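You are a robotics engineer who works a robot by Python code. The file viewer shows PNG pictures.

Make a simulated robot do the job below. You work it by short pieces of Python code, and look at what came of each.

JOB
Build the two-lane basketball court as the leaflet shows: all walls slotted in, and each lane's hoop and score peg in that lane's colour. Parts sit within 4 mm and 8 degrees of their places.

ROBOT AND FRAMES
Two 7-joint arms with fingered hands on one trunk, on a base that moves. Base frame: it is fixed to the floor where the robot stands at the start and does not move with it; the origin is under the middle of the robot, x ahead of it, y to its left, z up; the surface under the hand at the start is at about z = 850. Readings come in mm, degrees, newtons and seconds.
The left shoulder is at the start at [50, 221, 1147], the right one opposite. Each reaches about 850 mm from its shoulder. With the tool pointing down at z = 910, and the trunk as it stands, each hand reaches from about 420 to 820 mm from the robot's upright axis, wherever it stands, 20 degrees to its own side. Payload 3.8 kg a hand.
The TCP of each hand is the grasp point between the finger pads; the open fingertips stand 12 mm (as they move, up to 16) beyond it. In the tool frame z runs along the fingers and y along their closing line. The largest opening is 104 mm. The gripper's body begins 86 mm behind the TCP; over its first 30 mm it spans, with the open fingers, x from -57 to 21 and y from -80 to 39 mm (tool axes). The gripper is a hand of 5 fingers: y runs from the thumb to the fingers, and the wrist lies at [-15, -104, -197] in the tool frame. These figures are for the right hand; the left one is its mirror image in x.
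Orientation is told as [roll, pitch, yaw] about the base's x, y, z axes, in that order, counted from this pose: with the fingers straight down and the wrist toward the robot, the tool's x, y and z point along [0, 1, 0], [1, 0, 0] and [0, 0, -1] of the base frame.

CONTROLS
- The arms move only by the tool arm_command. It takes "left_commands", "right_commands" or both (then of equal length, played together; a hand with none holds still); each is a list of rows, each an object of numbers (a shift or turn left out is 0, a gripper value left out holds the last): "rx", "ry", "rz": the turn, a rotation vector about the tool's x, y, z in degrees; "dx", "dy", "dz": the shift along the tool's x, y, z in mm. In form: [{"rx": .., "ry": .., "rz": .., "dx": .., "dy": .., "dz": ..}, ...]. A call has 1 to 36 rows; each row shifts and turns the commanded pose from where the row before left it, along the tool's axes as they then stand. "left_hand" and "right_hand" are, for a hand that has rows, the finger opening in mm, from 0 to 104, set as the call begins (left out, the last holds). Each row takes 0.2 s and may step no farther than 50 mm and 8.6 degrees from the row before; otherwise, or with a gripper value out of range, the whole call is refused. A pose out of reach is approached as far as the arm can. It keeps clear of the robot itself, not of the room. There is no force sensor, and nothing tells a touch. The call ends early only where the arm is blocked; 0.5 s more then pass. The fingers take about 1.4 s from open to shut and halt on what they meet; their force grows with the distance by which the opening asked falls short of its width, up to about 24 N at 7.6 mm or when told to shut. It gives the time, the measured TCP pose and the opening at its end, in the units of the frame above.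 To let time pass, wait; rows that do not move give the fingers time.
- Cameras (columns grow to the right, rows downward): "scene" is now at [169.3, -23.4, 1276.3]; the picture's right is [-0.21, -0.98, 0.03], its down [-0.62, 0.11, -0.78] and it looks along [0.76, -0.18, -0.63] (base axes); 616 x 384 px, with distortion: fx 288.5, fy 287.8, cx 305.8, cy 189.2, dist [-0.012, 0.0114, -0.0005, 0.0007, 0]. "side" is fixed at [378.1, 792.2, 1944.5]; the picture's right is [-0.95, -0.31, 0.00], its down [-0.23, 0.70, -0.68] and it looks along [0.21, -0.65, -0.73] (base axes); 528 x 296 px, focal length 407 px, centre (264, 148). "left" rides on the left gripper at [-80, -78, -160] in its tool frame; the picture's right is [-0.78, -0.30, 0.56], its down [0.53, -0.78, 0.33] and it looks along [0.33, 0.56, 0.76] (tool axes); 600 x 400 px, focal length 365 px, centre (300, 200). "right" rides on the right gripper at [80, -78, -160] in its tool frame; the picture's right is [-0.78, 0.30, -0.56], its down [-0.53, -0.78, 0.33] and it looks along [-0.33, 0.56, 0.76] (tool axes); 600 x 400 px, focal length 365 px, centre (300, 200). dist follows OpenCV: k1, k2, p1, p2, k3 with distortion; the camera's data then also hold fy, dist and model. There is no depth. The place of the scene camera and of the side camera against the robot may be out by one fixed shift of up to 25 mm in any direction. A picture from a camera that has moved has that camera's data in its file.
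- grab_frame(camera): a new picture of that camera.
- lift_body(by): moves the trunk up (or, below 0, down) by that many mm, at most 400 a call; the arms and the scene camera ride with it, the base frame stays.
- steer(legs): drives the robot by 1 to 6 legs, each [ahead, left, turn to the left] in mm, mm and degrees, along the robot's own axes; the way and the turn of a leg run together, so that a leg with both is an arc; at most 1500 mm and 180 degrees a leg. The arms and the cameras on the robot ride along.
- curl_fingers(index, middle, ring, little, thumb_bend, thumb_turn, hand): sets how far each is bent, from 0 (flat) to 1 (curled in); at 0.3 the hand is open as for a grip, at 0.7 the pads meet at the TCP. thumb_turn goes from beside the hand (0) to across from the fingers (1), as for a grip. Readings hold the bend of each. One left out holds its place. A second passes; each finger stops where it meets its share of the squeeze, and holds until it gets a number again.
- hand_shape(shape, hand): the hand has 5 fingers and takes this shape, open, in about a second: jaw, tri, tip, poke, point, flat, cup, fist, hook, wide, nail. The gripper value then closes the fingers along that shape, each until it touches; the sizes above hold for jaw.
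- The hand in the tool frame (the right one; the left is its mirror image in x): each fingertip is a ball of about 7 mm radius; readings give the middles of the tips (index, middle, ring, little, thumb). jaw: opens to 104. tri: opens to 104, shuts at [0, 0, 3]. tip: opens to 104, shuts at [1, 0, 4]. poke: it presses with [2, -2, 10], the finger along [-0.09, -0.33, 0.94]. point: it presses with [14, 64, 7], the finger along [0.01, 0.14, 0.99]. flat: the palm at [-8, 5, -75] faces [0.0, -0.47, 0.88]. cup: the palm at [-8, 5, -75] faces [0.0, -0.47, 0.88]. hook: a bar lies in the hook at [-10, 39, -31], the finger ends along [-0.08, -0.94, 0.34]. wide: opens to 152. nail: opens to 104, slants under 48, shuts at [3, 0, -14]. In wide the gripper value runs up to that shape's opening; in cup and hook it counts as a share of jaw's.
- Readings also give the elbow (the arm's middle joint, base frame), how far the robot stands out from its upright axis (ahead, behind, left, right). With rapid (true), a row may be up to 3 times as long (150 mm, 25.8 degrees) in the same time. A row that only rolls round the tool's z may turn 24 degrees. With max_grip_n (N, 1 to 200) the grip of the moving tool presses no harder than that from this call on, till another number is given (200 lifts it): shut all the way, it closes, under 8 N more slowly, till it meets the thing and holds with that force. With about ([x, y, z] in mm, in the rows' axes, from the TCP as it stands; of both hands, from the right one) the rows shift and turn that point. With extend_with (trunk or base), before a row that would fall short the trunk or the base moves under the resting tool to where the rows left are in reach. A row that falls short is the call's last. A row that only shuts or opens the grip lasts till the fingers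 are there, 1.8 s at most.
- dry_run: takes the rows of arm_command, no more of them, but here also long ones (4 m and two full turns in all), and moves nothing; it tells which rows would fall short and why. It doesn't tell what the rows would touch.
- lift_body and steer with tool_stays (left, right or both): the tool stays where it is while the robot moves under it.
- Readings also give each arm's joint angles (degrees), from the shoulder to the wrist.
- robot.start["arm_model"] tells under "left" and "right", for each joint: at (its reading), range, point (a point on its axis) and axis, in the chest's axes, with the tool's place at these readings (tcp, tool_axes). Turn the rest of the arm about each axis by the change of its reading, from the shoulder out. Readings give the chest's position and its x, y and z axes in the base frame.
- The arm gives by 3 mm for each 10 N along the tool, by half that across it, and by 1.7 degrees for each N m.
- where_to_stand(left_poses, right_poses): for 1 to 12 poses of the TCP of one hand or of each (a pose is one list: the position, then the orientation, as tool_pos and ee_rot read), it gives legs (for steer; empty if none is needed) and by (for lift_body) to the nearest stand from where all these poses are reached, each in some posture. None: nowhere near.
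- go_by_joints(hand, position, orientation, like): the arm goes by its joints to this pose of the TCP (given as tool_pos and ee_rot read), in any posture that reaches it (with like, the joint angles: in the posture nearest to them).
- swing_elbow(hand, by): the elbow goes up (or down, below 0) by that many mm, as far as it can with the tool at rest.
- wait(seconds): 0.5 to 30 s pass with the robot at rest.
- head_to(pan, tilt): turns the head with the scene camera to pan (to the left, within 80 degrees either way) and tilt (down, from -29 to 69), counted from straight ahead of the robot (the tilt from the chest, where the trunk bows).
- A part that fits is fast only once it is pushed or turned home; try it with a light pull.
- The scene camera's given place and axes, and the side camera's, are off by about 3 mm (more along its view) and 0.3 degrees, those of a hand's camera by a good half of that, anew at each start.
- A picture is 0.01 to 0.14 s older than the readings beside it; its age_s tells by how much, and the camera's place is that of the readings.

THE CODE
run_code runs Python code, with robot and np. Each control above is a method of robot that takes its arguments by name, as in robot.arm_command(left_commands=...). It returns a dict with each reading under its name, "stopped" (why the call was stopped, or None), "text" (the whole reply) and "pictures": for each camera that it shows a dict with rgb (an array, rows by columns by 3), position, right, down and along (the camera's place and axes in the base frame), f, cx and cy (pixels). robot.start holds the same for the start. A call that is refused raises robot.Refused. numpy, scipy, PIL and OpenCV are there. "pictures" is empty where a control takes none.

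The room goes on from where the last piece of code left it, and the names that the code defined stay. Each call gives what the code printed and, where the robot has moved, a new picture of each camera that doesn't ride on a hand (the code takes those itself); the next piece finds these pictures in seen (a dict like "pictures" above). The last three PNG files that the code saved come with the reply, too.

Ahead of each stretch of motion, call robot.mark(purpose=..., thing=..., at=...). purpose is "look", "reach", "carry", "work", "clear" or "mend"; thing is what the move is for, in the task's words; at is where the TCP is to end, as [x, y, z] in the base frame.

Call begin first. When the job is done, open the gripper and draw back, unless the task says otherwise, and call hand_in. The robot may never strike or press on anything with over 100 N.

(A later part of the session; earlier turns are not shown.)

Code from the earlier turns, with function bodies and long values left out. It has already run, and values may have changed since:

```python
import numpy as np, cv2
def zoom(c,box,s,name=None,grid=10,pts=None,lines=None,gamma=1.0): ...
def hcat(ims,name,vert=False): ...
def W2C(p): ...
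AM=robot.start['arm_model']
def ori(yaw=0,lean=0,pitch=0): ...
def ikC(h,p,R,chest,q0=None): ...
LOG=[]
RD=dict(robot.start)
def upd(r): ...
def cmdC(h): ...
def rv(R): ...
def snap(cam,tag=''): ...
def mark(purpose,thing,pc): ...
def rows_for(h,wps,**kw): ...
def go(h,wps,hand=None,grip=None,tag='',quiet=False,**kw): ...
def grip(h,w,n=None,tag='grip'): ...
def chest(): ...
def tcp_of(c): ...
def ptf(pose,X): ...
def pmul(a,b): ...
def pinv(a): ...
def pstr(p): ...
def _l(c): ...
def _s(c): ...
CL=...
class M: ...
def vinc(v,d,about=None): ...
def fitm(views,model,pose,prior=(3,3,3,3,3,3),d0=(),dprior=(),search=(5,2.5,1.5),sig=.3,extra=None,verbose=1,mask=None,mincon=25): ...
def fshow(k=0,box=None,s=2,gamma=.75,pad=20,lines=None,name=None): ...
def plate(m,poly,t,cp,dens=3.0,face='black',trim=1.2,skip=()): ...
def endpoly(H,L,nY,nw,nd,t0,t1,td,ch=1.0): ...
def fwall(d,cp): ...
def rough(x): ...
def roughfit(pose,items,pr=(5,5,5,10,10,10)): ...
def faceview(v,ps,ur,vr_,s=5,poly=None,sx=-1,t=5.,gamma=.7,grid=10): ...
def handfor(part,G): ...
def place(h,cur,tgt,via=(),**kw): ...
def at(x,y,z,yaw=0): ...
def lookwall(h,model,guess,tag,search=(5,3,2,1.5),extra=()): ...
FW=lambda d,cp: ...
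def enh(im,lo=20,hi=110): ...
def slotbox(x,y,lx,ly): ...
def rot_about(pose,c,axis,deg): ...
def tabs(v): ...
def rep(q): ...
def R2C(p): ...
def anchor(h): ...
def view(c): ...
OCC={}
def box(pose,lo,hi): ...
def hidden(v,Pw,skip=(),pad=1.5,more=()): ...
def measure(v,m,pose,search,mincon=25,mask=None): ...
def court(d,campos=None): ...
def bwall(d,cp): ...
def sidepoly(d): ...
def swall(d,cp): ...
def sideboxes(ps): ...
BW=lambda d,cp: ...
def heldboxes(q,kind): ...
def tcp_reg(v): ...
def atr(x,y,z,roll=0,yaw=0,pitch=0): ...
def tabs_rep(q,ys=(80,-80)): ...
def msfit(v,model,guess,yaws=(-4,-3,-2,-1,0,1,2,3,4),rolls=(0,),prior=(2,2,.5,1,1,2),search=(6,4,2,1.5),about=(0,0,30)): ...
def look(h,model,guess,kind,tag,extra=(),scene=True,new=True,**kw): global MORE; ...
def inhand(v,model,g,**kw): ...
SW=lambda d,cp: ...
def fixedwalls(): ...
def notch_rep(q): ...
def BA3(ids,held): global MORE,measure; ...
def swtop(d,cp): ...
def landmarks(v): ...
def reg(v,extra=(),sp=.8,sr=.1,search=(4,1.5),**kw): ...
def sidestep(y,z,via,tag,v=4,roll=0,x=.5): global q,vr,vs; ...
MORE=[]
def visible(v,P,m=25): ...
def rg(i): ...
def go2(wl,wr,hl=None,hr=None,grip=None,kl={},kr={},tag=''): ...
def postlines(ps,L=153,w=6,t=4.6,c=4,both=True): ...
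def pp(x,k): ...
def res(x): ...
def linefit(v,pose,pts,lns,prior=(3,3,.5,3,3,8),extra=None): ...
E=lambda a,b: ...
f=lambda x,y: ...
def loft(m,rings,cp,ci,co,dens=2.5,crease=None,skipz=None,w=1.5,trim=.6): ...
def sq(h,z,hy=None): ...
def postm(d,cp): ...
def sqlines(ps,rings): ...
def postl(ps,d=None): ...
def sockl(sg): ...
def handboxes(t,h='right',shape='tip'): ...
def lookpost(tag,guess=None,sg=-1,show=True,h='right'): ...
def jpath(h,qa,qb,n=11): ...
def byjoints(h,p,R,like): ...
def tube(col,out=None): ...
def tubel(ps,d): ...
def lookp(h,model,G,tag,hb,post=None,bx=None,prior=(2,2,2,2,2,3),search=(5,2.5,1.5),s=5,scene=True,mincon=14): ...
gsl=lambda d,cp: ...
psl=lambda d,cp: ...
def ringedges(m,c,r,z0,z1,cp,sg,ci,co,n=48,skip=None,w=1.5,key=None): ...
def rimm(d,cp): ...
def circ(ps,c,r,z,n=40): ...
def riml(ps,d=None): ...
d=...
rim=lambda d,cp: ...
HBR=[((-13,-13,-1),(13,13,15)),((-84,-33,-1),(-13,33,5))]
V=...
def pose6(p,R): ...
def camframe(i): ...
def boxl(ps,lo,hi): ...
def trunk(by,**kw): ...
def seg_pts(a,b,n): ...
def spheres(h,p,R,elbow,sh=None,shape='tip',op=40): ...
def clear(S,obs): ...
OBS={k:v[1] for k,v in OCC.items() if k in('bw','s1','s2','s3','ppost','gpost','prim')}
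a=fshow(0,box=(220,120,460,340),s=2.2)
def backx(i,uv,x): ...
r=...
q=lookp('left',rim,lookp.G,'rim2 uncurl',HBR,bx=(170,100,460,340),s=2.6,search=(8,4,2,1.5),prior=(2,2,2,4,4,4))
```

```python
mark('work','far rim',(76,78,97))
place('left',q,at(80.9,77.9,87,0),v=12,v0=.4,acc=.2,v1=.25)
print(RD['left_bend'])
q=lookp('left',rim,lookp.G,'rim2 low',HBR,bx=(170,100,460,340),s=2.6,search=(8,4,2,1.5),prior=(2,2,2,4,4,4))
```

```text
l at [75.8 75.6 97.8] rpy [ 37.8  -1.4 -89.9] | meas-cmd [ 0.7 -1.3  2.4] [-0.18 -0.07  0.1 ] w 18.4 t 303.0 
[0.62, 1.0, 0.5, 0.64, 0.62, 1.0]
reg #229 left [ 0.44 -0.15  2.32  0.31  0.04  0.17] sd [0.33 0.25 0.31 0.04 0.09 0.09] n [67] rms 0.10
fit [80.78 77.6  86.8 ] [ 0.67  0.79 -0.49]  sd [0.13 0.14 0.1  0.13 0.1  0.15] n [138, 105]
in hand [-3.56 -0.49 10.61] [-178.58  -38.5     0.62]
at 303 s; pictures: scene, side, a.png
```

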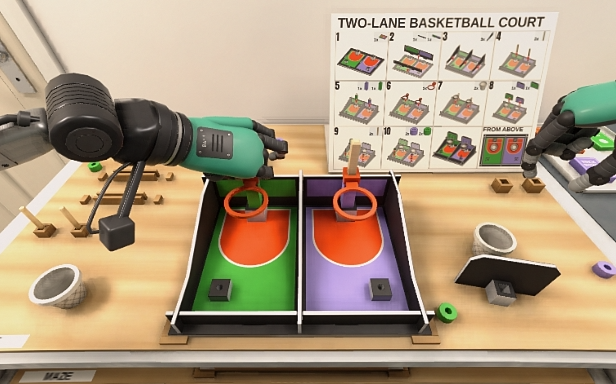

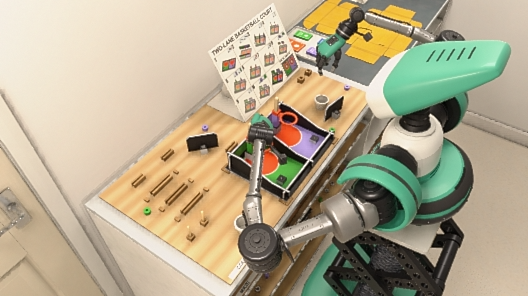

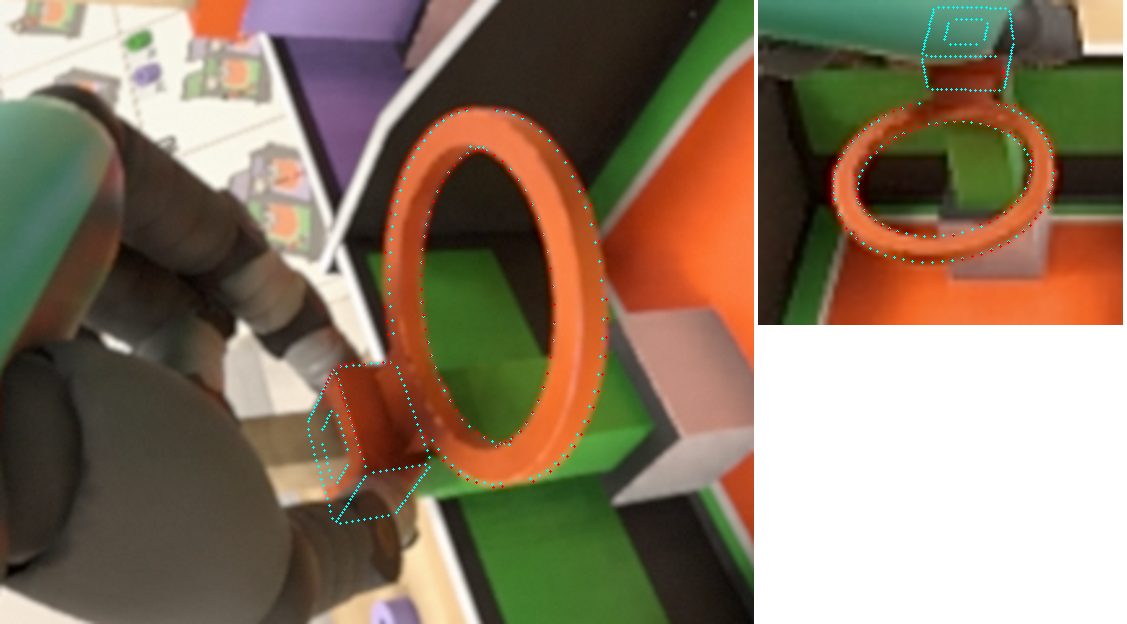

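```python
mark('clear','far rim',(76,78,97))
r=upd(robot.curl_fingers(index=.5,thumb_bend=.5,hand='left')); print(r['stopped'],RD['time_s'],RD['left_fingertips'],RD['left_bend'])
q=lookp('left',rim,lookp.G,'rim2 released',HBR,bx=(170,100,460,340),s=2.6,search=(10,5,2.5,1.5),prior=(2,2,2,4,4,4))
ids=[c['id'] for c in LOG if c['tag'] in('gsleeve hover','posts done')]; print(ids)
hcat([zoom(view(165),(430,295,600,400),3,None,10),zoom(view(163),(150,225,250,325),5,None,10)],'b.png')
```

```text
None 304.3 [[-5.4, 32.5, 4.4], [7.7, -2.4, -59.4], [26.4, 42.3, -2.6], [38.8, 28.1, -16.0], [2.6, -32.7, 3.6]] [0.51, 1.0, 0.44, 0.58, 0.54, 1.0]
reg #231 left [ 0.33 -0.2   2.22  0.31  0.04  0.16] sd [0.33 0.25 0.32 0.04 0.09 0.1 ] n [66] rms 0.10
fit [79.36 78.66 86.51] [ 0.73 -2.38 -0.89]  sd [0.11 0.06 0.08 0.13 0.09 0.08] n [167, 102]
in hand [-4.58 -1.52  9.95] [-178.85  -35.34    1.17]
[131, 163, 164, 165]
at 304 s; pictures: scene, side, a.png, b.png
```

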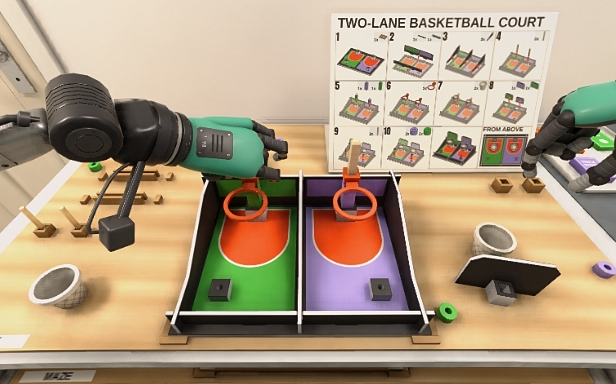

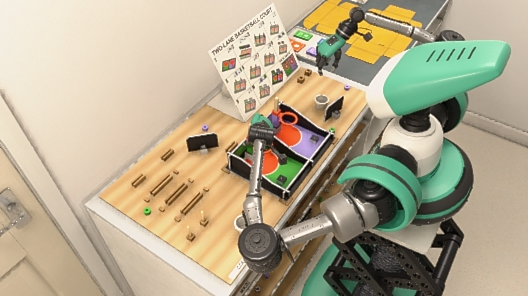

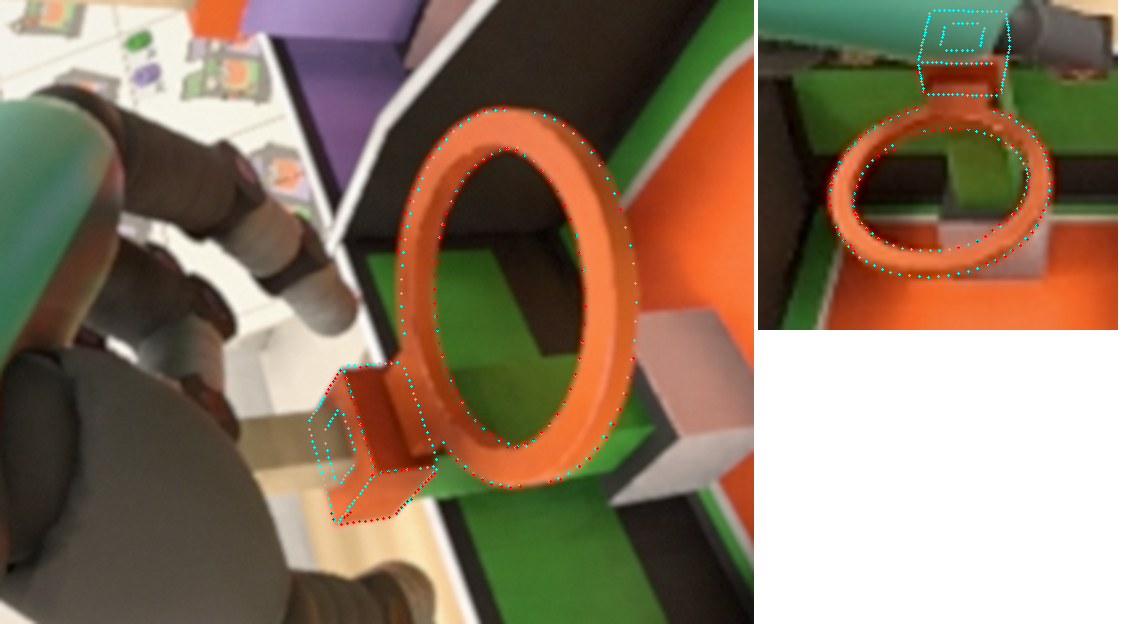

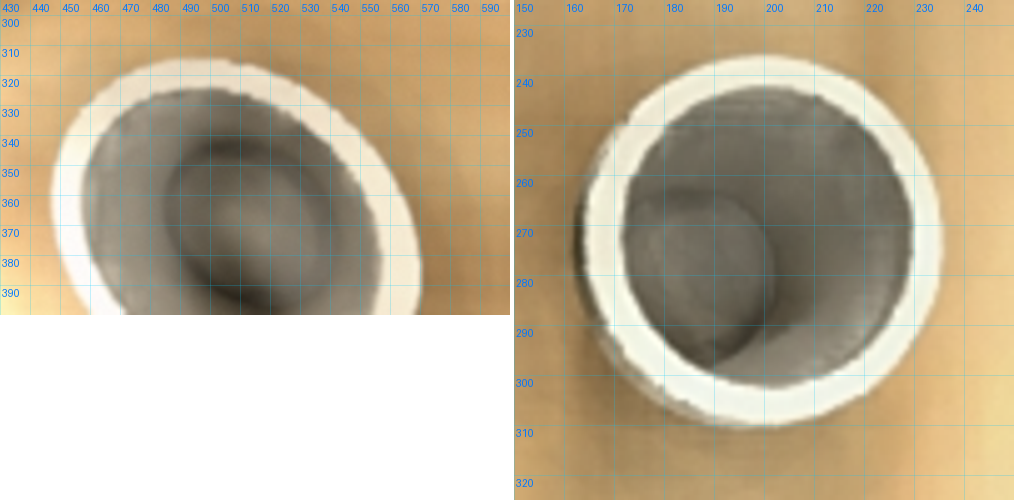

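```python
OCC['grim']=(len(LOG)-2,[box(q,lo,hi) for lo,hi in HBR]); MORE[:]=[]; GRIM=q
src5='''
CL['pale']=lambda c:(_l(c)>120)&(_s(c)<.27)
CL['nsat']=lambda c:(_s(c)<.3)
CL['sat']=lambda c:(_s(c)>.27)|(_l(c)<90)
def netm(d,cp,cone=True):
    H,Ro,Ri,T,Rc,Rb=d; m=M()
    ringedges(m,(0,0),Ro,H,H,cp,1,'pale','any',64,key='no',skip=lambda a:(np.cos(a)*cp[0]+np.sin(a)*cp[1])>.3*np.hypot(cp[0],cp[1]))
    a=(np.arange(56)+.5)/56*2*np.pi; e=np.c_[np.cos(a),np.sin(a),0*a]
    for k in range(4): s=slice(14*k,14*k+14); m.add(Ri*e[s]+[0,0,H],np.c_[-np.sin(a),np.cos(a),0*a][s],e[s],'pale','any',1.5)
    if cone:
        az=np.arctan2(cp[1],cp[0]); D=np.hypot(cp[0],cp[1]); k=(Rc-Rb)/(H-T); c=(Rb+k*cp[2])/D
        if c<.97:
            b=np.arccos(c)
            for sg in(1,-1):
                u=np.array([np.cos(az+sg*b),np.sin(az+sg*b),0]); m.seg(u*(Rb+k*2)+[0,0,2],u*(Rb+k*(H-T-10))+[0,0,H-T-10],14,-u,'nsat','sat',1.5)
            m.arc((0,0,0),Rb,np.degrees(az-b),np.degrees(az+b),16,1,'nsat','sat',1.5)
    return m.done()
def netl(ps,d=None):
    H,Ro,Ri,T,Rc,Rb=ND if d is None else d
    return [circ(ps,(0,0),Ro,H),circ(ps,(0,0),Ri,H),circ(ps,(0,0),Ro,H-T),circ(ps,(0,0),Rb,0)]
'''
open('libD.py','a').write(src5); exec(src5)
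ND=np.array([43.5,29,23.5,2.5,24.5,15.])
w163=reg(view(163),sp=1.3,sr=.12,search=(6,3,1.5)); w164=reg(view(164),sp=1.0,sr=.15,search=(6,3,1.5)); w124=reg(view(124),sp=1.3,sr=.12,search=(6,3,1.5))
N2,d=fitm([w163,w164,w124],netm,at(4.7,-297.4,-9.5),prior=(4,4,.3,.2,.2,.01),d0=ND,dprior=(3,2,2,.01,2,3),search=(6,3,1.5),mincon=20)
a=hcat([fshow(0,s=4,pad=8),fshow(1,s=6,pad=8)],None)
N1,d1=fitm([view(165),w164,view(188)],netm,at(-68,330,-9.5),prior=(4,4,.3,.2,.2,.01),d0=d,dprior=(3,2,2,.01,2,3),search=(6,3,1.5),mincon=20)
hcat([a,hcat([fshow(1,s=6,pad=8),zoom(w164,(20,255,100,320),7,None,0)],None)],'a.png',True)
```

```text
reg #163 right [ 0.21 -1.15  2.1  -0.16  0.    0.01] sd [0.62 1.05 0.88 0.17 0.09 0.08] n [121] rms 0.15
reg #164 scene [ 2.47  2.89 -0.2   0.01 -0.07  0.05] sd [0.82 0.82 0.56 0.09 0.11 0.07] n [248] rms 0.22
reg #124 right [ 0.09  0.04  0.1   0.   -0.03  0.03] sd [0.59 0.64 0.78 0.09 0.1  0.09] n [56] rms 0.08
Traceback (most recent call last):
  File "code179", line 26, in <module>
    N2,d=fitm([w163,w164,w124],netm,at(4.7,-297.4,-9.5),prior=(4,4,.3,.2,.2,.01),d0=ND,dprior=(3,2,2,.01,2,3),search=(6,3,1.5),mincon=20)
         ~~~~^^^^^^^^^^^^^^^^^^^^^^^^^^^^^^^^^^^^^^^^^^^^^^^^^^^^^^^^^^^^^^^^^^^^^^^^^^^^^^^^^^^^^^^^^^^^^^^^^^^^^^^^^^^^^^^^^^^^^^^^^^^^
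IndexError: index 94 is out of bounds for axis 0 with size 94
at 304 s; pictures: none, as the robot has not moved
```

```python
src5=src5.replace("if c<.97:\n            b=np.arccos(c)","if netm.V.setdefault(tuple(np.round(cp,3)),c<.85):\n            b=np.arccos(min(c,.99))")+"netm.V={}\n"
open('libD.py','a').write(src5); exec(src5)
N2,d=fitm([w163,w164,w124],netm,at(4.7,-297.4,-9.5),prior=(4,4,.3,.2,.2,.01),d0=ND,dprior=(3,2,2,.01,2,3),search=(6,3,1.5),mincon=20)
a=hcat([fshow(0,s=4,pad=8),fshow(1,s=6,pad=8)],None)
N1,d1=fitm([view(165),w164,view(188)],netm,at(-68,330,-9.5),prior=(4,4,.3,.2,.2,.01),d0=d,dprior=(3,2,2,.01,2,3),search=(6,3,1.5),mincon=20)
hcat([a,hcat([fshow(1,s=6,pad=8),zoom(w164,(20,255,100,320),7,None,0)],None)],'a.png',True)
```

```text
fit [   7.53 -297.09   -9.53] [-0.02  0.08 -0.  ] d [42.98 28.36 23.29  2.5  30.94 17.17] sd [0.15 0.12 0.3  0.16 0.2  0.01 0.33 0.07 0.05 0.01 0.78 0.18] n [95, 107, 122]
fit [-67.31 328.44  -9.52] [-0.    0.24 -0.  ] d [42.59 28.35 23.29  2.5  29.97 13.24] sd [0.32 0.15 0.3  0.18 0.43 0.01 0.33 0.09 0.06 0.01 0.63 0.34] n [60, 118, 3]
at 304 s; pictures: a.png
```

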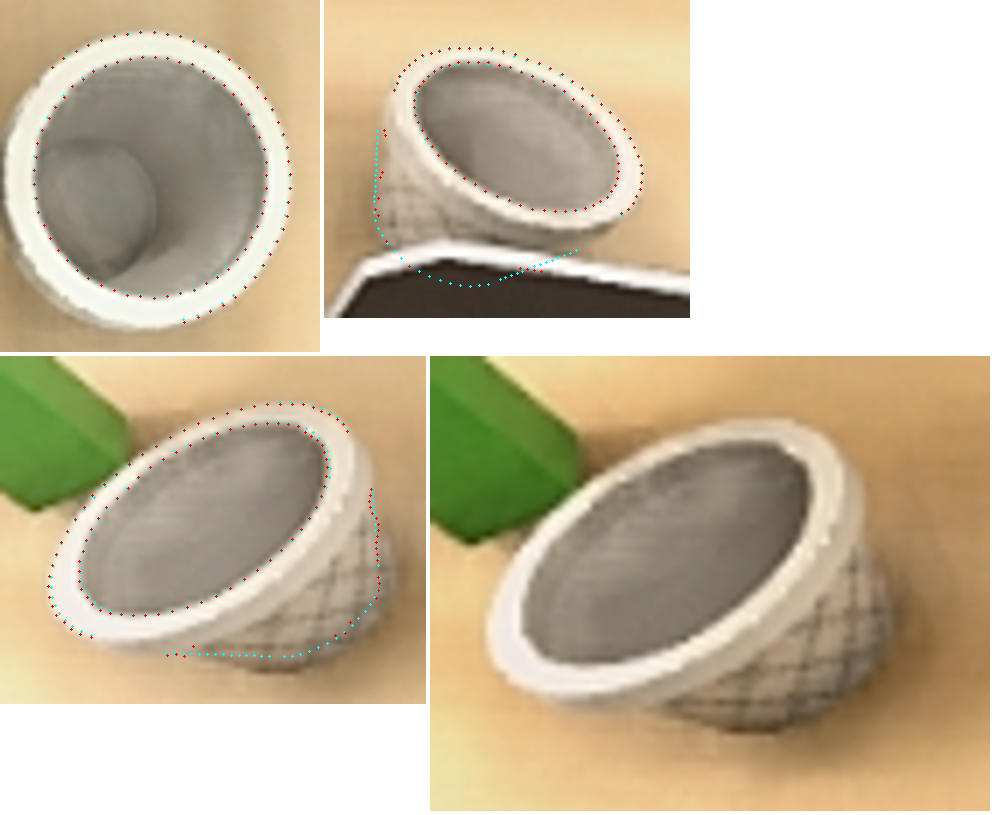

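```python
ND=np.array([42.9,28.35,23.3,5.5,24.5,16.5])
p,R=cmdC('left')
wp=[(p-R[:,2]*75,R,25),(np.array([-10,150,190.]),ori(-55,15),40),(np.array([-55,290,140.]),ori(35,0),40),(np.array([-67.3,328.4,72.]),ori(62))]
rows,_=rows_for('left',wp,w=8.4); txt=robot.dry_run(left_commands=rows)['text']; print(len(rows),txt[:200])
w2=wp+[(np.array([-67.3,328.4,32.]),ori(62),0),(np.array([-67.3,328.4,100.]),ori(62),30),(np.array([10,150,160.]),ori(70),30),(np.array([29,78,150.]),ori(75),0),(np.array([29,78,100.]),ori(75))]
r2_,_=rows_for('left',w2,v=50,w=12,v0=1,v1=1); print(len(r2_),robot.dry_run(left_commands=r2_[:36])['text'].split('\n')[0][:250])
q_=RD['left_joint angles']
for nm,p_,R_ in(('pick',(-67,328,32),ori(62)),('place',(29,78,100),ori(75)),('bb pick',(234,145,15),ori(48))):
    q_,e_,pts=ikC('left',p_,R_,chest(),[80,40,-50,100,50,-80,90]); print(nm,q_.round(0),round(e_,1),pts[3].round(0))
```

```text
24 left hand would fall short: row 15 (row 15: joint 4 at its end (1 is at the shoulder); short by 6.0 mm and 3.0 degrees; another posture of the arm reaches the last pose; with extend_with the robot loo
24 left hand would fall short: row 10, 11, 12, 13, 14 (row 10: joint 4 at its end (1 is at the shoulder); short by 6.0 mm and 3.0 degrees; another posture of the arm reaches the last pose; with extend_with the robot looks for a place from which the rows
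pick [  64.   81.  -65.  141.   47. -106.  117.] 1.7 [-322.  508.  245.]
place [ 126.   15. -115.   99.   96. -102.  150.] 0.0 [-125.  274.  397.]
bb pick [ 83.  17. -75.  62.  35. -92.  89.] 0.0 [-107.  279.  208.]
at 304 s; pictures: scene, side
```

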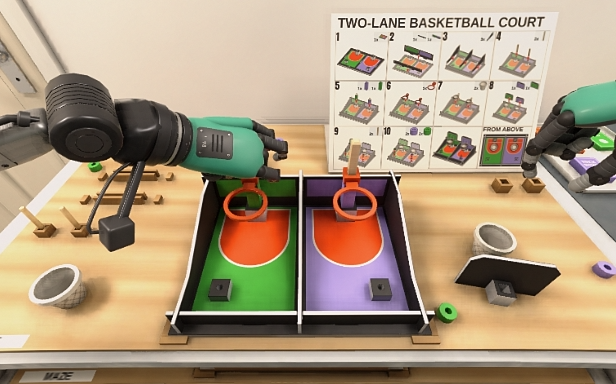

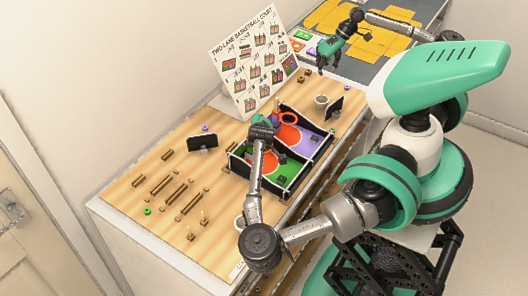

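```python
wp=[(p-R[:,2]*75,R,25),(np.array([0,165,185.]),ori(-70,15),40),(np.array([-55,305,125.]),ori(-40,0),40),(np.array([-67.3,328.4,70.]),ori(-35))]
rows,_=rows_for('left',wp,w=8.4); txt=robot.dry_run(left_commands=rows)['text']; print(len(rows),txt[:200])
w2=wp+[(np.array([-67.3,328.4,32.]),ori(-35),0),(np.array([-60,325,100.]),ori(-33),30),(np.array([15,225,150.]),ori(15),40),(np.array([27,110,165.]),ori(62),20),(np.array([29,78,155.]),ori(72),0),(np.array([29,78,100.]),ori(72))]
r2_,_=rows_for('left',w2,v=50,w=10,v0=1,v1=1); t2=robot.dry_run(left_commands=r2_[:36])['text'].split('\n')[0]; print(len(r2_),t2[:250])
if txt.startswith('every') and t2.startswith('every'):
    mark('reach','net',(-67,328,32))
    go('left',wp,w=8.4,v0=.25,acc=.25)
    r=upd(robot.hand_shape(shape='tri',hand='left')); print(r['stopped'],RD['left_fingertips'],RD['left_joint angles'])
    v=snap('left','net1 hover'); t=tcp_of(v); net=lambda d,cp:netm(ND,cp)
    q=fitm([v],lambda d,cp:netm(ND,cp,False),N1,prior=(4,4,1,.3,.3,.01),search=(8,4,2,1.5),mincon=20)
    print('top in hand',((ptf(q,(0,0,ND[0]))-t[0])@t[1]).round(2))
    fshow(0,box=(220,160,460,380),s=3.5,name='a.png',lines=netl(q),gamma=1.2)
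```

```text
14 every row is in reach
left fingertips at the last pose, as now bent (base frame): [[662.0, 148.0, 938.0], [649.0, 183.0, 1001.0], [693.0, 160.0, 944.0], [693.0, 179.0, 959.0], [626.0, 203.0, 940.0]]
23 every row is in reach
 l at [-67.9 328.1  71.5] rpy [ -0.    0.2 -35.1] | meas-cmd [-0.6 -0.3  1.5] [ 0.11  0.16 -0.14] w 51.6 t 307.8 
None [[-7.9, 56.4, 4.0], [8.2, 52.5, 3.6], [26.3, -7.4, -50.3], [37.2, -8.4, -54.8], [-0.3, -58.6, 2.1]] [76.4, 110.3, -72.6, 133.6, 102.1, -46.7, -14.8]
fit [-66.35 328.92 -11.2 ] [0.3 0.3 0. ]  sd [0.39 0.3  0.44 0.42 0.26 0.01] n [94]
top in hand [-0.54 -0.45 39.06]
at 310 s; pictures: scene, side, a.png
```

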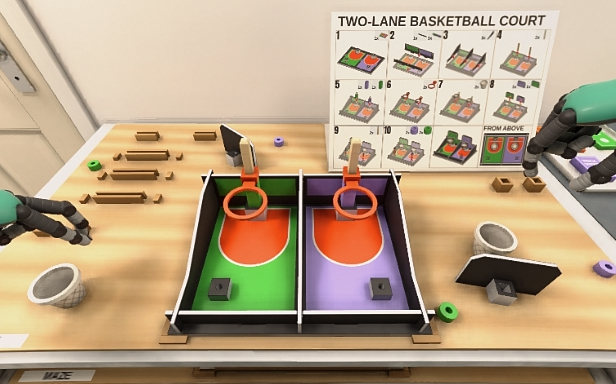

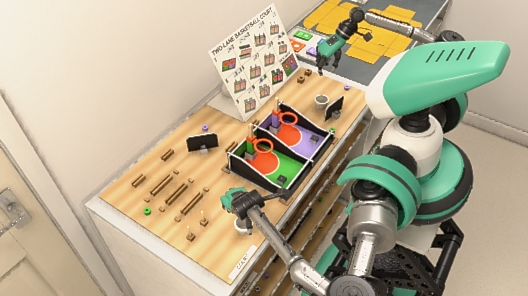

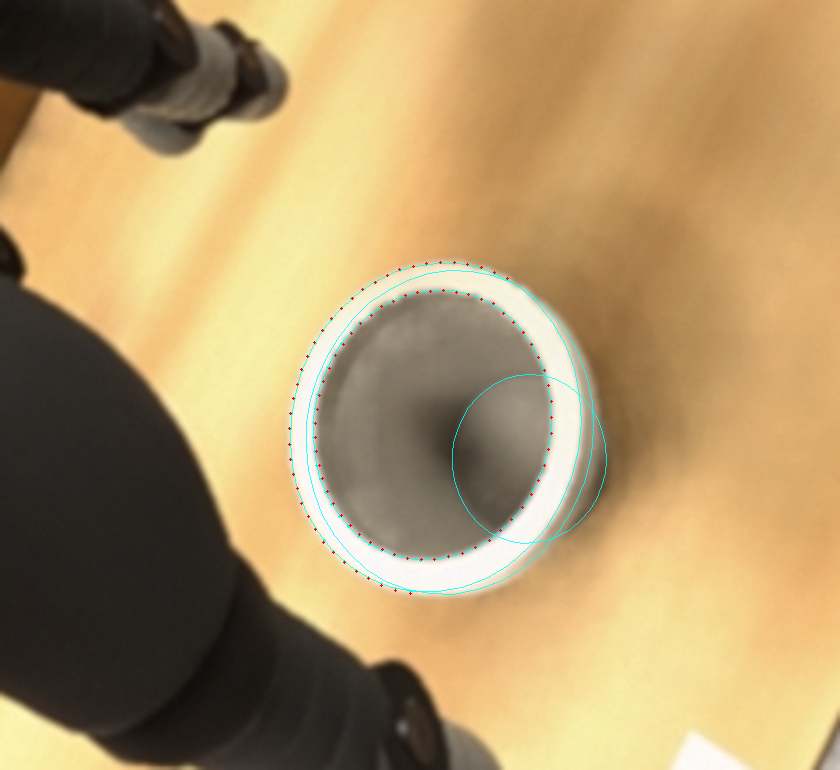

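```python
p,R=cmdC('left')
go('left',[(p+R@np.array([0,-.8,39.7]),R)],v=20,hand=76)
v1=snap('left','net1 open'); t=tcp_of(v1); netf=lambda d,cp:netm(ND,cp,False)
q1=fitm([v1],netf,q,prior=(3,3,2,.3,.3,.01),search=(8,4,2,1.5),mincon=20); print('top in hand',((ptf(q1,(0,0,ND[0]))-t[0])@t[1]).round(2),RD['left_fingertips'])
a=fshow(0,box=(200,150,420,380),s=2.3,lines=netl(q1),gamma=1.2)
grip('left',0,8)
v2=snap('left','net1 gripped'); t=tcp_of(v2)
q2=fitm([v2],netf,q1,prior=(3,3,2,2,2,.01),search=(8,4,2,1.5),mincon=20); GN=pmul(pinv(t),q2); print('top in hand',((ptf(q2,(0,0,ND[0]))-t[0])@t[1]).round(2))
hcat([a,fshow(0,box=(200,150,420,380),s=2.3,lines=netl(q2),gamma=1.2)],'a.png')
```

```text
l at [-67.8 328.1  31.7] rpy [ -0.    0.2 -35.1] | meas-cmd [ 0.1 -0.7  1.4] [ 0.11  0.16 -0.14] w 76.0 t 312.8 
fit [-66.94 328.74 -11.16] [0.12 0.45 0.  ]  sd [0.4  0.21 0.37 0.28 0.25 0.01] n [80]
top in hand [-0.63  0.42 -0.66] [[-9.1, 44.7, 3.6], [9.0, 44.8, 4.1], [24.9, -6.8, -54.9], [36.5, -8.0, -61.3], [-0.4, -46.1, 3.1]]
grip l at [-67.9 328.3  31.6] rpy [ -0.    0.2 -35.1] | meas-cmd [ 0.1 -0.5  1.3] [ 0.11  0.16 -0.14] w 50.7 t 314.3 
   tips [[-9.1, 30.5, 4.4], [8.9, 29.9, 4.0], [25.4, -7.1, -55.7], [36.5, -8.0, -61.3], [0.1, -36.4, 2.8]] [0.52, 0.52, 0.95, 0.97, 0.49, 1.0]
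fit [-68.51 330.24 -11.53] [0.25 0.24 0.  ]  sd [0.43 0.23 0.37 0.32 0.3  0.01] n [71]
top in hand [-0.6  -1.68 -0.47]
at 314 s; pictures: scene, side, a.png
```

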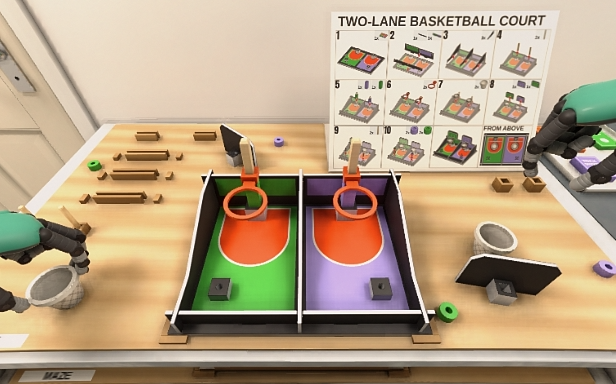

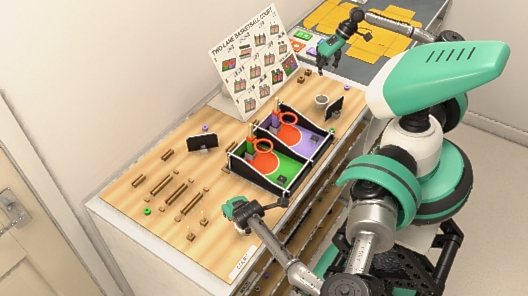

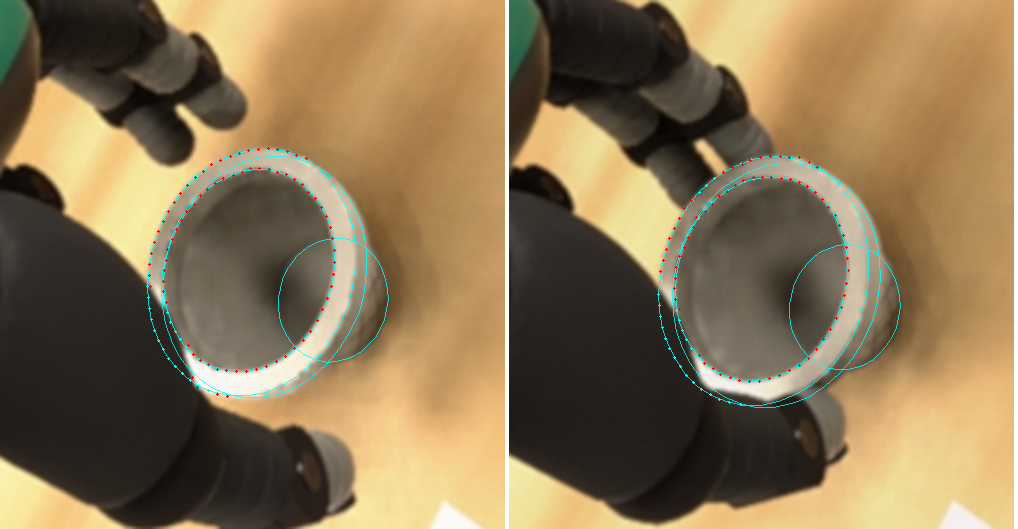

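```python
p,R=cmdC('left')
mark('carry','net',(29,78,100))
go('left',[(p+[0,0,22],R)],v=14,v0=.4,v1=.9)
v3=snap('left','net1 lifted'); t=tcp_of(v3)
q3=fitm([v3],netf,pmul(t,GN),prior=(3,3,2,3,3,.01),search=(8,4,2,1.5),mincon=20); G3=pmul(pinv(t),q3); dG=pmul(pinv(GN),G3); print('shift',pstr(dG),'top in hand',((ptf(q3,(0,0,ND[0]))-t[0])@t[1]).round(2))
fshow(0,box=(200,150,420,380),s=2.3,lines=netl(q3),gamma=1.2,name='b.png')
HBN=[((-29,-29,35),(29,29,44)),((-22,-22,0),(22,22,36))]
if np.linalg.norm(rv(dG[1]))<5 and abs(ptf(G3,(0,0,ND[0]))[2])<4:
    GN=G3
    wp=[(np.array([-58,322,105.]),ori(-30),30),(np.array([15,225,152.]),ori(15),40),(np.array([27,110,158.]),ori(62),20),(np.array([29,79,143.]),ori(72))]
    go('left',wp,v=38,w=7.5,v0=.4,acc=.2,v1=.2); print(RD['left_joint angles'],W2C(RD['left_elbow']).round(0))
    q=lookp('left',netf,GN,'net1 over',HBN,bx=(200,150,450,390),prior=(3,3,2,3,3,.01),search=(8,4,2,1.5),s=3,mincon=20)
```

```text
l at [-67.7 328.9  53.6] rpy [ -0.    0.2 -35.1] | meas-cmd [0.2 0.  1.3] [ 0.11  0.16 -0.14] w 48.2 t 315.6 
fit [-70.41 331.26  11.07] [ 0.05  0.59 -0.03]  sd [0.42 0.25 0.35 0.35 0.3  0.01] n [69]
shift [-0.79 -0.35  0.41] [-0.22  0.34 -0.  ] top in hand [-1.06 -2.   -0.88]
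 l at [ 28.9  79.5 143.1] rpy [ 0.3  0.  72.1] | meas-cmd [-0.1  0.5  0.1] [0.09 0.29 0.06] w 47.9 t 319.9 
[121.4, 19.8, -103.3, 99.9, 90.8, -113.1, 145.4] [-115.  295.  378.]
reg #237 left [1.49 0.57 0.93 0.03 0.06 0.18] sd [0.89 0.65 0.48 0.12 0.16 0.06] n [82] rms 0.22
fit [ 30.64  77.72 100.78] [ -0.18   0.19 107.25]  sd [0.21 0.21 0.11 0.24 0.28 0.01] n [63, 67]
in hand [-1.46 -1.94 42.31] [179.59  -0.31  54.9 ]
at 320 s; pictures: scene, side, b.png, a.png
```

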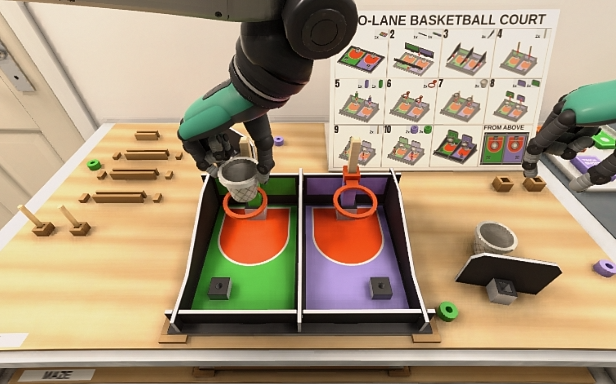

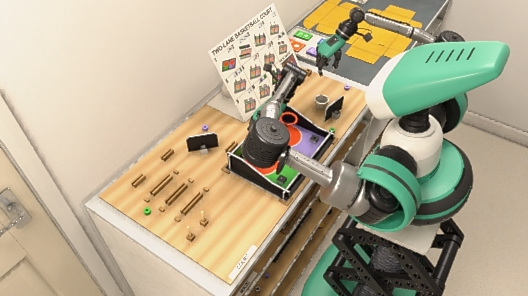

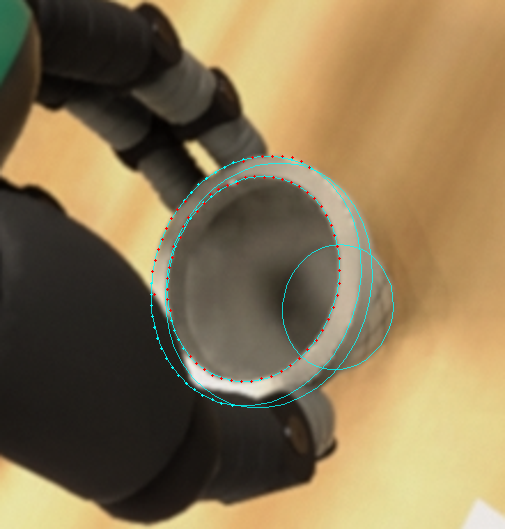

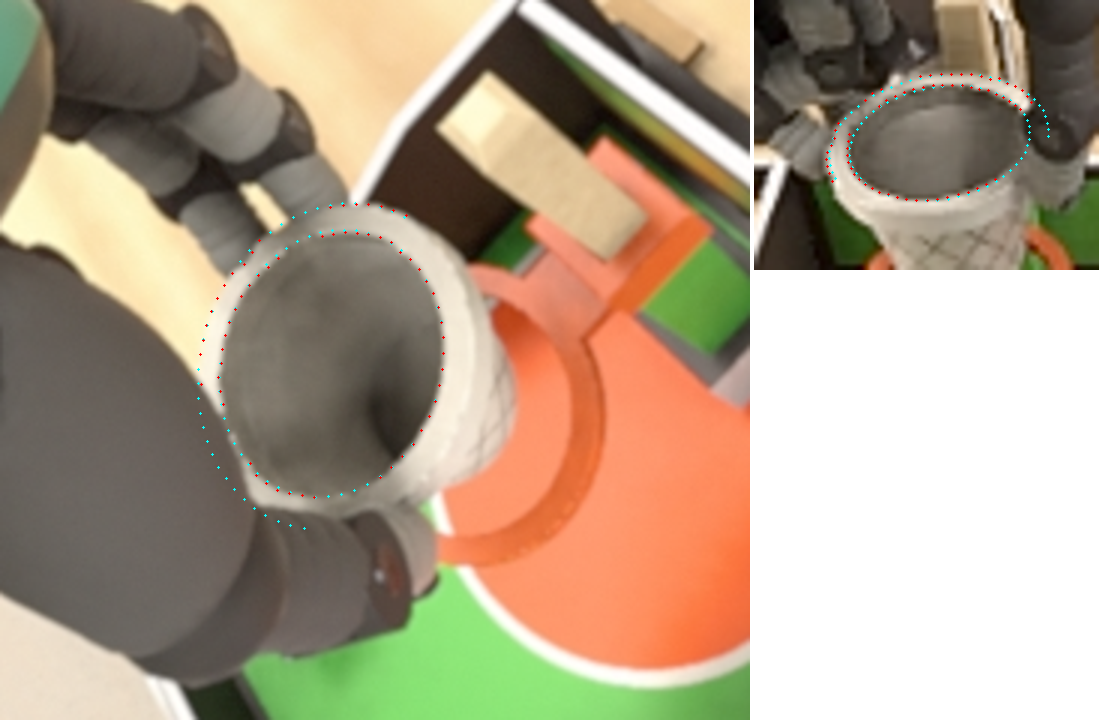

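```python
GN=lookp.G; yaw=rv(q[1])[2]
place('left',q,at(28.7,79.1,58,yaw),via=[at(28.7,79.1,85,yaw)],v=14,blend=8,v1=.2)
q=lookp('left',netf,GN,'net1 low',HBN,bx=(200,150,450,390),prior=(3,3,2,3,3,.01),search=(8,4,2,1.5),s=3,mincon=20)
if np.hypot(q[0][0]-28.7,q[0][1]-79.1)<2.5:
    mark('clear','net',(29,78,100))
    grip('left',76)
    q=lookp('left',netf,lookp.G,'net1 released',HBN,bx=(200,150,450,390),prior=(3,3,6,4,4,.01),search=(12,6,3,1.5),s=3,mincon=20)
    print('net top centre',ptf(q,(0,0,ND[0])))
```

```text
l at [ 28.2  80.1 101.6] rpy [ 0.2  0.2 71.9] | meas-cmd [ 1.  -0.2  1.4] [-0.26  0.03 -0.14] w 48.0 t 321.6 
reg #239 left [2.07 1.27 0.37 0.03 0.04 0.17] sd [0.69 0.59 0.6  0.13 0.15 0.07] n [68] rms 0.22
fit [30.49 77.8  60.04] [  0.12   0.7  107.2 ]  sd [0.27 0.32 0.15 0.37 0.37 0.01] n [60, 64]
in hand [-1.79 -2.64 41.5 ] [179.92  -0.83  54.9 ]
grip l at [ 27.9  80.1 101.6] rpy [ 0.2  0.2 71.9] | meas-cmd [ 0.7 -0.2  1.4] [-0.26  0.03 -0.14] w 75.8 t 323.3 
   tips [[-8.4, 45.0, 4.0], [8.1, 45.3, 3.9], [24.8, -7.2, -56.4], [37.1, -7.9, -61.9], [0.1, -45.6, 4.0]] [0.41, 0.41, 0.96, 0.96, 0.41, 0.99]
reg #241 left [1.94 1.38 0.37 0.03 0.04 0.19] sd [0.67 0.59 0.62 0.13 0.14 0.06] n [72] rms 0.21
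fit [31.42 78.43 51.64] [ -4.94   0.79 107.15]  sd [0.19 0.19 0.12 0.23 0.27 0.01] n [92, 85]
in hand [-2.99 -1.7  49.83] [174.87  -0.94  54.96]
net top centre [27.72 77.9  94.38]
at 323 s; pictures: scene, side, a.png
```

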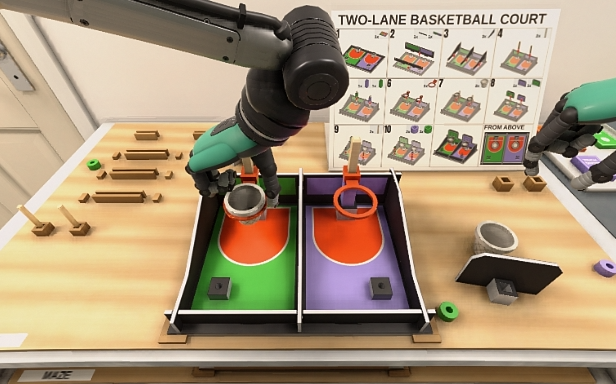

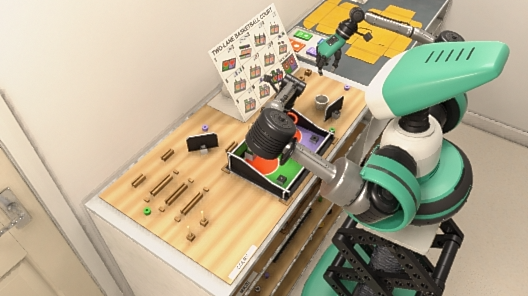

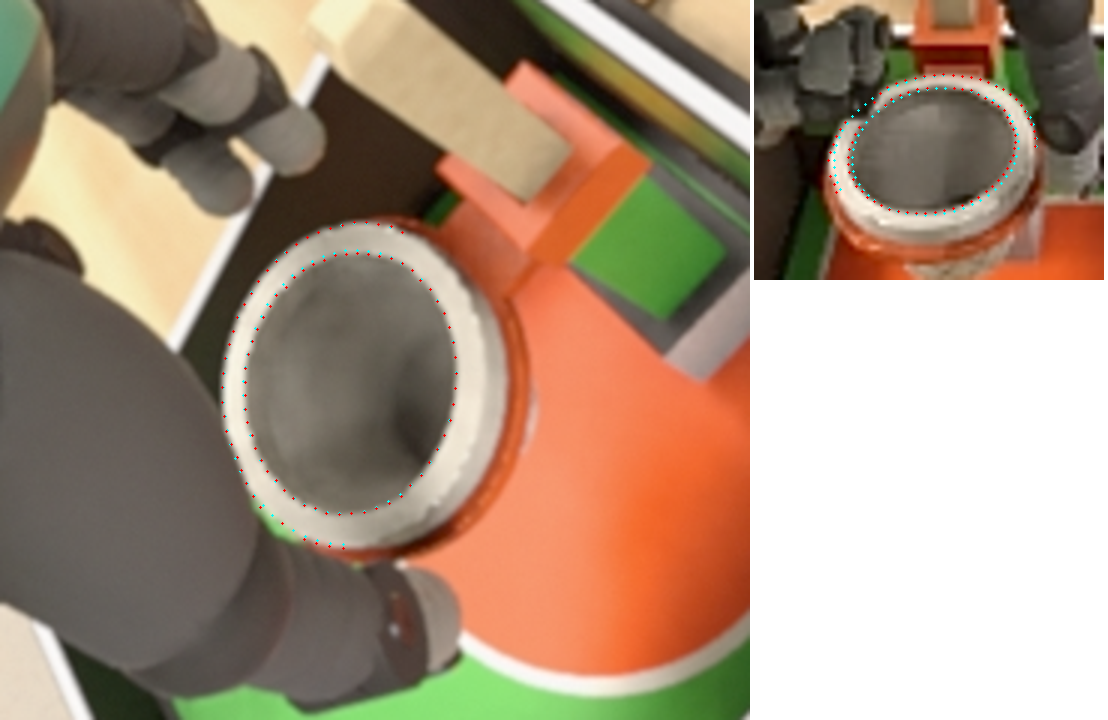

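```python
OCC['gnet']=(len(LOG)-2,[box(at(28,78,52),(-29,-29,0),(29,29,44))]); MORE[:]=[]
src6='''
def bbpoly(d):
    W,Hh,ch=d[:3]; return [(-W,0),(W,0),(W,Hh-ch),(W-ch,Hh),(-W+ch,Hh),(-W,Hh-ch)]
def bbm(col):
    def f(d,cp):
        W,Hh,ch,t,w,H,hw,z0=d; m=M(); off=np.array([-w-t/2,0,z0])
        plate(m,bbpoly(d),t,cp-off,face='black' if cp[0]>off[0] else 'dk'+col)
        m.p=[p+off for p in m.p]
        if cp[0]>-w:
            loft(m,[sq(w,0),sq(w,H)],cp,'nwood','wood',dens=1.5)
            if cp[2]>H:
                S=np.array(sq(w,H))
                for i in range(3):
                    a,b=S[i],S[(i+1)%4]; c=(a+b)/2*[1,1,0]; m.seg(a+(b-a)*.1,b-(b-a)*.1,12,-c/np.linalg.norm(c),'grey','any',1.5)
        return m.done()
    return f
for _k in('green','purple'): CL['dk'+_k]=(lambda k:lambda c:CL[k](c)|CL['black'](c)|CL['grey'](c))(_k)
def bbl(ps,d=None):
    d=BD if d is None else d; W,Hh,ch,t,w,H,hw,z0=d; P_=bbpoly(d)
    return sqlines(ps,[[(x,y,z+z0) for y,z in P_] for x in(-w,-w-t)])+sqlines(ps,[sq(w,0),sq(w,H)])+sqlines(ps,[sq(hw,H)])[:1]
'''
open('libD.py','a').write(src6); exec(src6)
BD=np.array([55,74,10,5,13,27,6.5,0.])
B1=at(234.5,145.4,-9.5,138); B2=at(-70,-281.7,-9.5,168.5)
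w141,w157,w169=V[:3]
hcat([hcat([zoom(w141,(20,0,110,130),4,None,0,lines=bbl(B1),gamma=.7),zoom(w163,(50,165,160,355),2.8,None,0,lines=bbl(B2),gamma=.7)],None),hcat([zoom(w164,(445,245,570,315),4,None,0,lines=bbl(B2),gamma=.7),zoom(w164,(210,115,270,180),5,None,0,lines=bbl(B1),gamma=.7)],None)],'a.png',True)
```

```text
at 323 s; pictures: a.png
```

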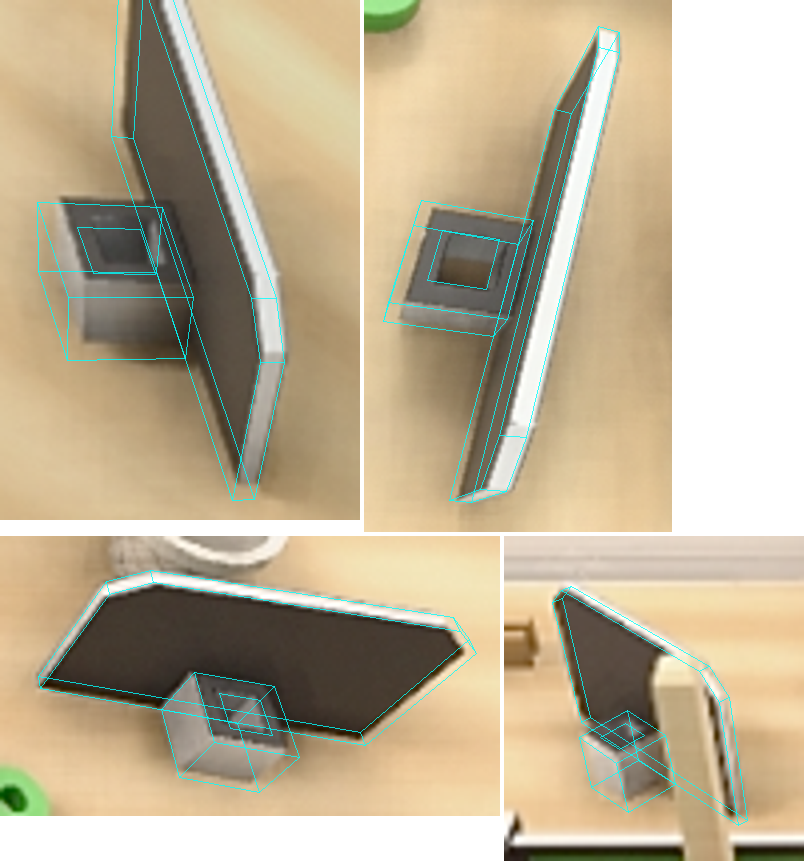

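```python
BD=np.array([54.5,74,12,5,12,26,6.5,0.])
B2,d=fitm([w163,w164,w124],bbm('green'),at(-68,-282,-9.5,168.5),prior=(4,4,.3,.2,.2,3),d0=BD,dprior=(2,2,3,1,1,2,.01,.01),search=(6,3,1.5),mincon=16)
a=hcat([fshow(0,s=2.6,pad=8),fshow(1,s=4,pad=8)],None)
B1,d1=fitm([w141,w157,w169,w164],bbm('purple'),at(236,144,-9.5,138),prior=(4,4,.3,.2,.2,3),d0=d,dprior=(2,2,3,1,1,2,.01,.01),search=(6,3,1.5),mincon=16)
hcat([a,hcat([fshow(0,s=3,pad=8),fshow(1,s=3,pad=8)],None)],'a.png',True)
```

```text
fit [ -67.93 -281.4    -9.56] [ -0.02   0.04 169.16] d [54.62 72.73 11.78  4.45 11.94 25.02  6.5   0.  ] sd [0.04 0.06 0.17 0.12 0.06 0.04 0.06 0.28 0.26 0.06 0.03 0.25 0.01 0.01] n [185, 185, 214]
fit [240.49 145.98 -10.43] [  0.2    0.21 137.5 ] d [54.38 72.94 11.56  4.64 11.86 26.09  6.5   0.  ] sd [0.12 0.07 0.26 0.13 0.15 0.08 0.12 0.31 0.24 0.08 0.03 0.23 0.01 0.01] n [172, 209, 82, 84]
at 323 s; pictures: a.png
```

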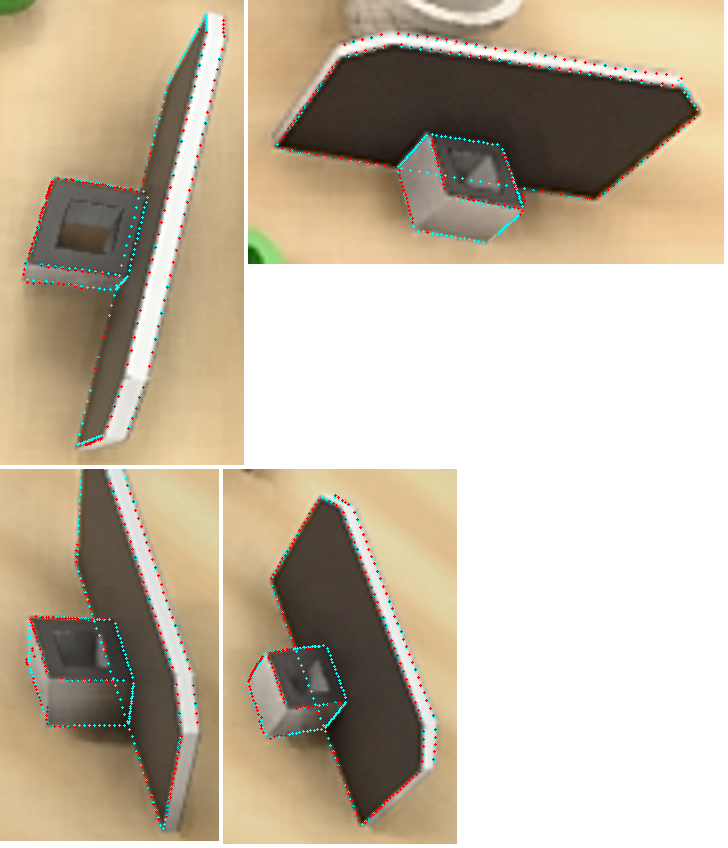

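```python
BD=np.array([54.5,73,11.7,4.55,11.9,25.5,6.5,0.])
HBB=[((-16.5,-55,0),(-11.9,55,73)),((-12,-12,0),(12,12,26))]
OBS={k:v[1] for k,v in OCC.items() if k in('bw','s1','s2','s3','ppost','gpost','prim','grim','gnet')}|{k:OBS[k] for k in('leaf','wall','bead')}
OBS['plate1']=[box(B1,*HBB[0])]; OBS['plate2']=[box(B2,*HBB[0])]
pc,Rc=chest(); shL=pc+Rc@np.array(AM['left']['point'][1]); shR=pc+Rc@np.array(AM['right']['point'][1])
for yaw,lean in((47.5,-12),(47.5,-17),(47.5,-24),(44,-17),(44,-22)):
    Rg=ori(yaw,lean); pg=ptf(B1,(2,0,17))-Rg@[0,0,3.3]; q_,e_,pts=ikC('left',pg,Rg,chest(),[83,17,-75,62,35,-92,89])
    print(yaw,lean,q_.round(0),round(e_,1),pts[3].round(0),clear(spheres('left',pg,Rg,pts[3],shL),OBS))
    G=pmul(pinv((pg,Rg)),B1)
    for z in(165,101):
        Hd=handfor(at(81,-78,z),G); q2_,e_,pts=ikC('left',Hd[0],Hd[1],chest(),[96,14,-67,73,100,-79,-28])
        print('     place',z,q2_.round(0),round(e_,1),pts[3].round(0),clear(spheres('left',Hd[0],Hd[1],pts[3],shL),OBS))
```

```text
47.5 -12 [ 79.  25. -72.  74.  33. -85.  98.] 0.0 [-122.  323.  189.] plate1:3(hand) gpost:11(wrist) s3:50(hand) grim:54(wrist) bw:59(hand) gnet:74(wrist)
     place 165 [ 96.   8. -66.  59. 107. -86. -34.] 0.0 [-93. 239. 274.] ppost:22(hand) prim:72(hand) bw:106(hand) gpost:106(hand) s1:113(hand) s2:114(hand)
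     place 101 [ 90.  10. -68.  62. 105. -82. -36.] 0.0 [-95. 248. 241.] ppost:3(hand) prim:12(hand) bw:45(hand) s1:59(hand) s2:60(hand) gpost:82(hand)
47.5 -17 [ 77.  29. -72.  79.  32. -82. 101.] 0.0 [-131.  339.  183.] plate1:4(hand) gpost:6(wrist) s3:42(hand) grim:48(wrist) bw:51(hand) gnet:64(wrist)
     place 165 [ 97.   5. -65.  52. 110. -90. -35.] 0.0 [-92. 223. 276.] ppost:22(hand) prim:72(hand) bw:106(hand) gpost:106(hand) s1:113(hand) s2:114(hand)
     place 101 [ 90.   7. -68.  55. 108. -85. -37.] 0.0 [-94. 233. 243.] ppost:5(hand) prim:12(hand) bw:45(hand) s1:59(hand) s2:60(hand) gpost:82(hand)
47.5 -24 [ 74.  33. -70.  84.  29. -77. 107.] 0.0 [-144.  358.  174.] plate1:4(hand) gpost:6(wrist) s3:30(hand) bw:38(hand) grim:42(wrist) gnet:50(wrist)
     place 165 [ 98.   0. -65.  40. 113. -95. -37.] 0.0 [-94. 197. 282.] ppost:22(hand) prim:72(hand) bw:106(hand) gpost:106(hand) s1:113(hand) s2:114(hand)
     place 101 [ 91.   2. -67.  44. 111. -90. -39.] 0.0 [-94. 207. 248.] ppost:9(hand) prim:12(hand) bw:44(hand) s1:59(hand) s2:60(hand) gpost:83(hand)
44 -17 [ 77.  30. -71.  80.  32. -80.  98.] 0.0 [-134.  345.  183.] plate1:3(hand) gpost:10(wrist) s3:42(hand) grim:50(wrist) bw:51(hand) gnet:64(wrist)
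     place 165 [ 97.   3. -65.  48. 110. -92. -39.] 0.0 [-93. 212. 280.] ppost:22(hand) prim:72(hand) bw:106(hand) gpost:107(hand) s1:113(hand) s2:114(hand)
     place 101 [ 91.   5. -68.  52. 108. -88. -42.] 0.0 [-93. 222. 246.] ppost:5(hand) prim:12(hand) bw:44(hand) s1:59(hand) s2:60(hand) gpost:84(hand)
44 -22 [ 75.  33. -70.  84.  31. -76. 102.] 0.0 [-143.  359.  176.] plate1:3(hand) gpost:12(wrist) s3:35(hand) bw:43(hand) grim:47(wrist) gnet:56(wrist)
     place 165 [ 98.  -1. -65.  38. 112. -96. -41.] 0.0 [-94. 191. 286.] ppost:22(hand) prim:72(hand) bw:106(hand) gpost:107(hand) s1:113(hand) s2:114(hand)
     place 101 [ 92.   1. -67.  43. 111. -92. -43.] 0.0 [-94. 202. 251.] ppost:7(hand) prim:12(hand) bw:44(hand) s1:59(hand) s2:60(hand) gpost:85(hand)
at 323 s; pictures: none, as the robot has not moved
```

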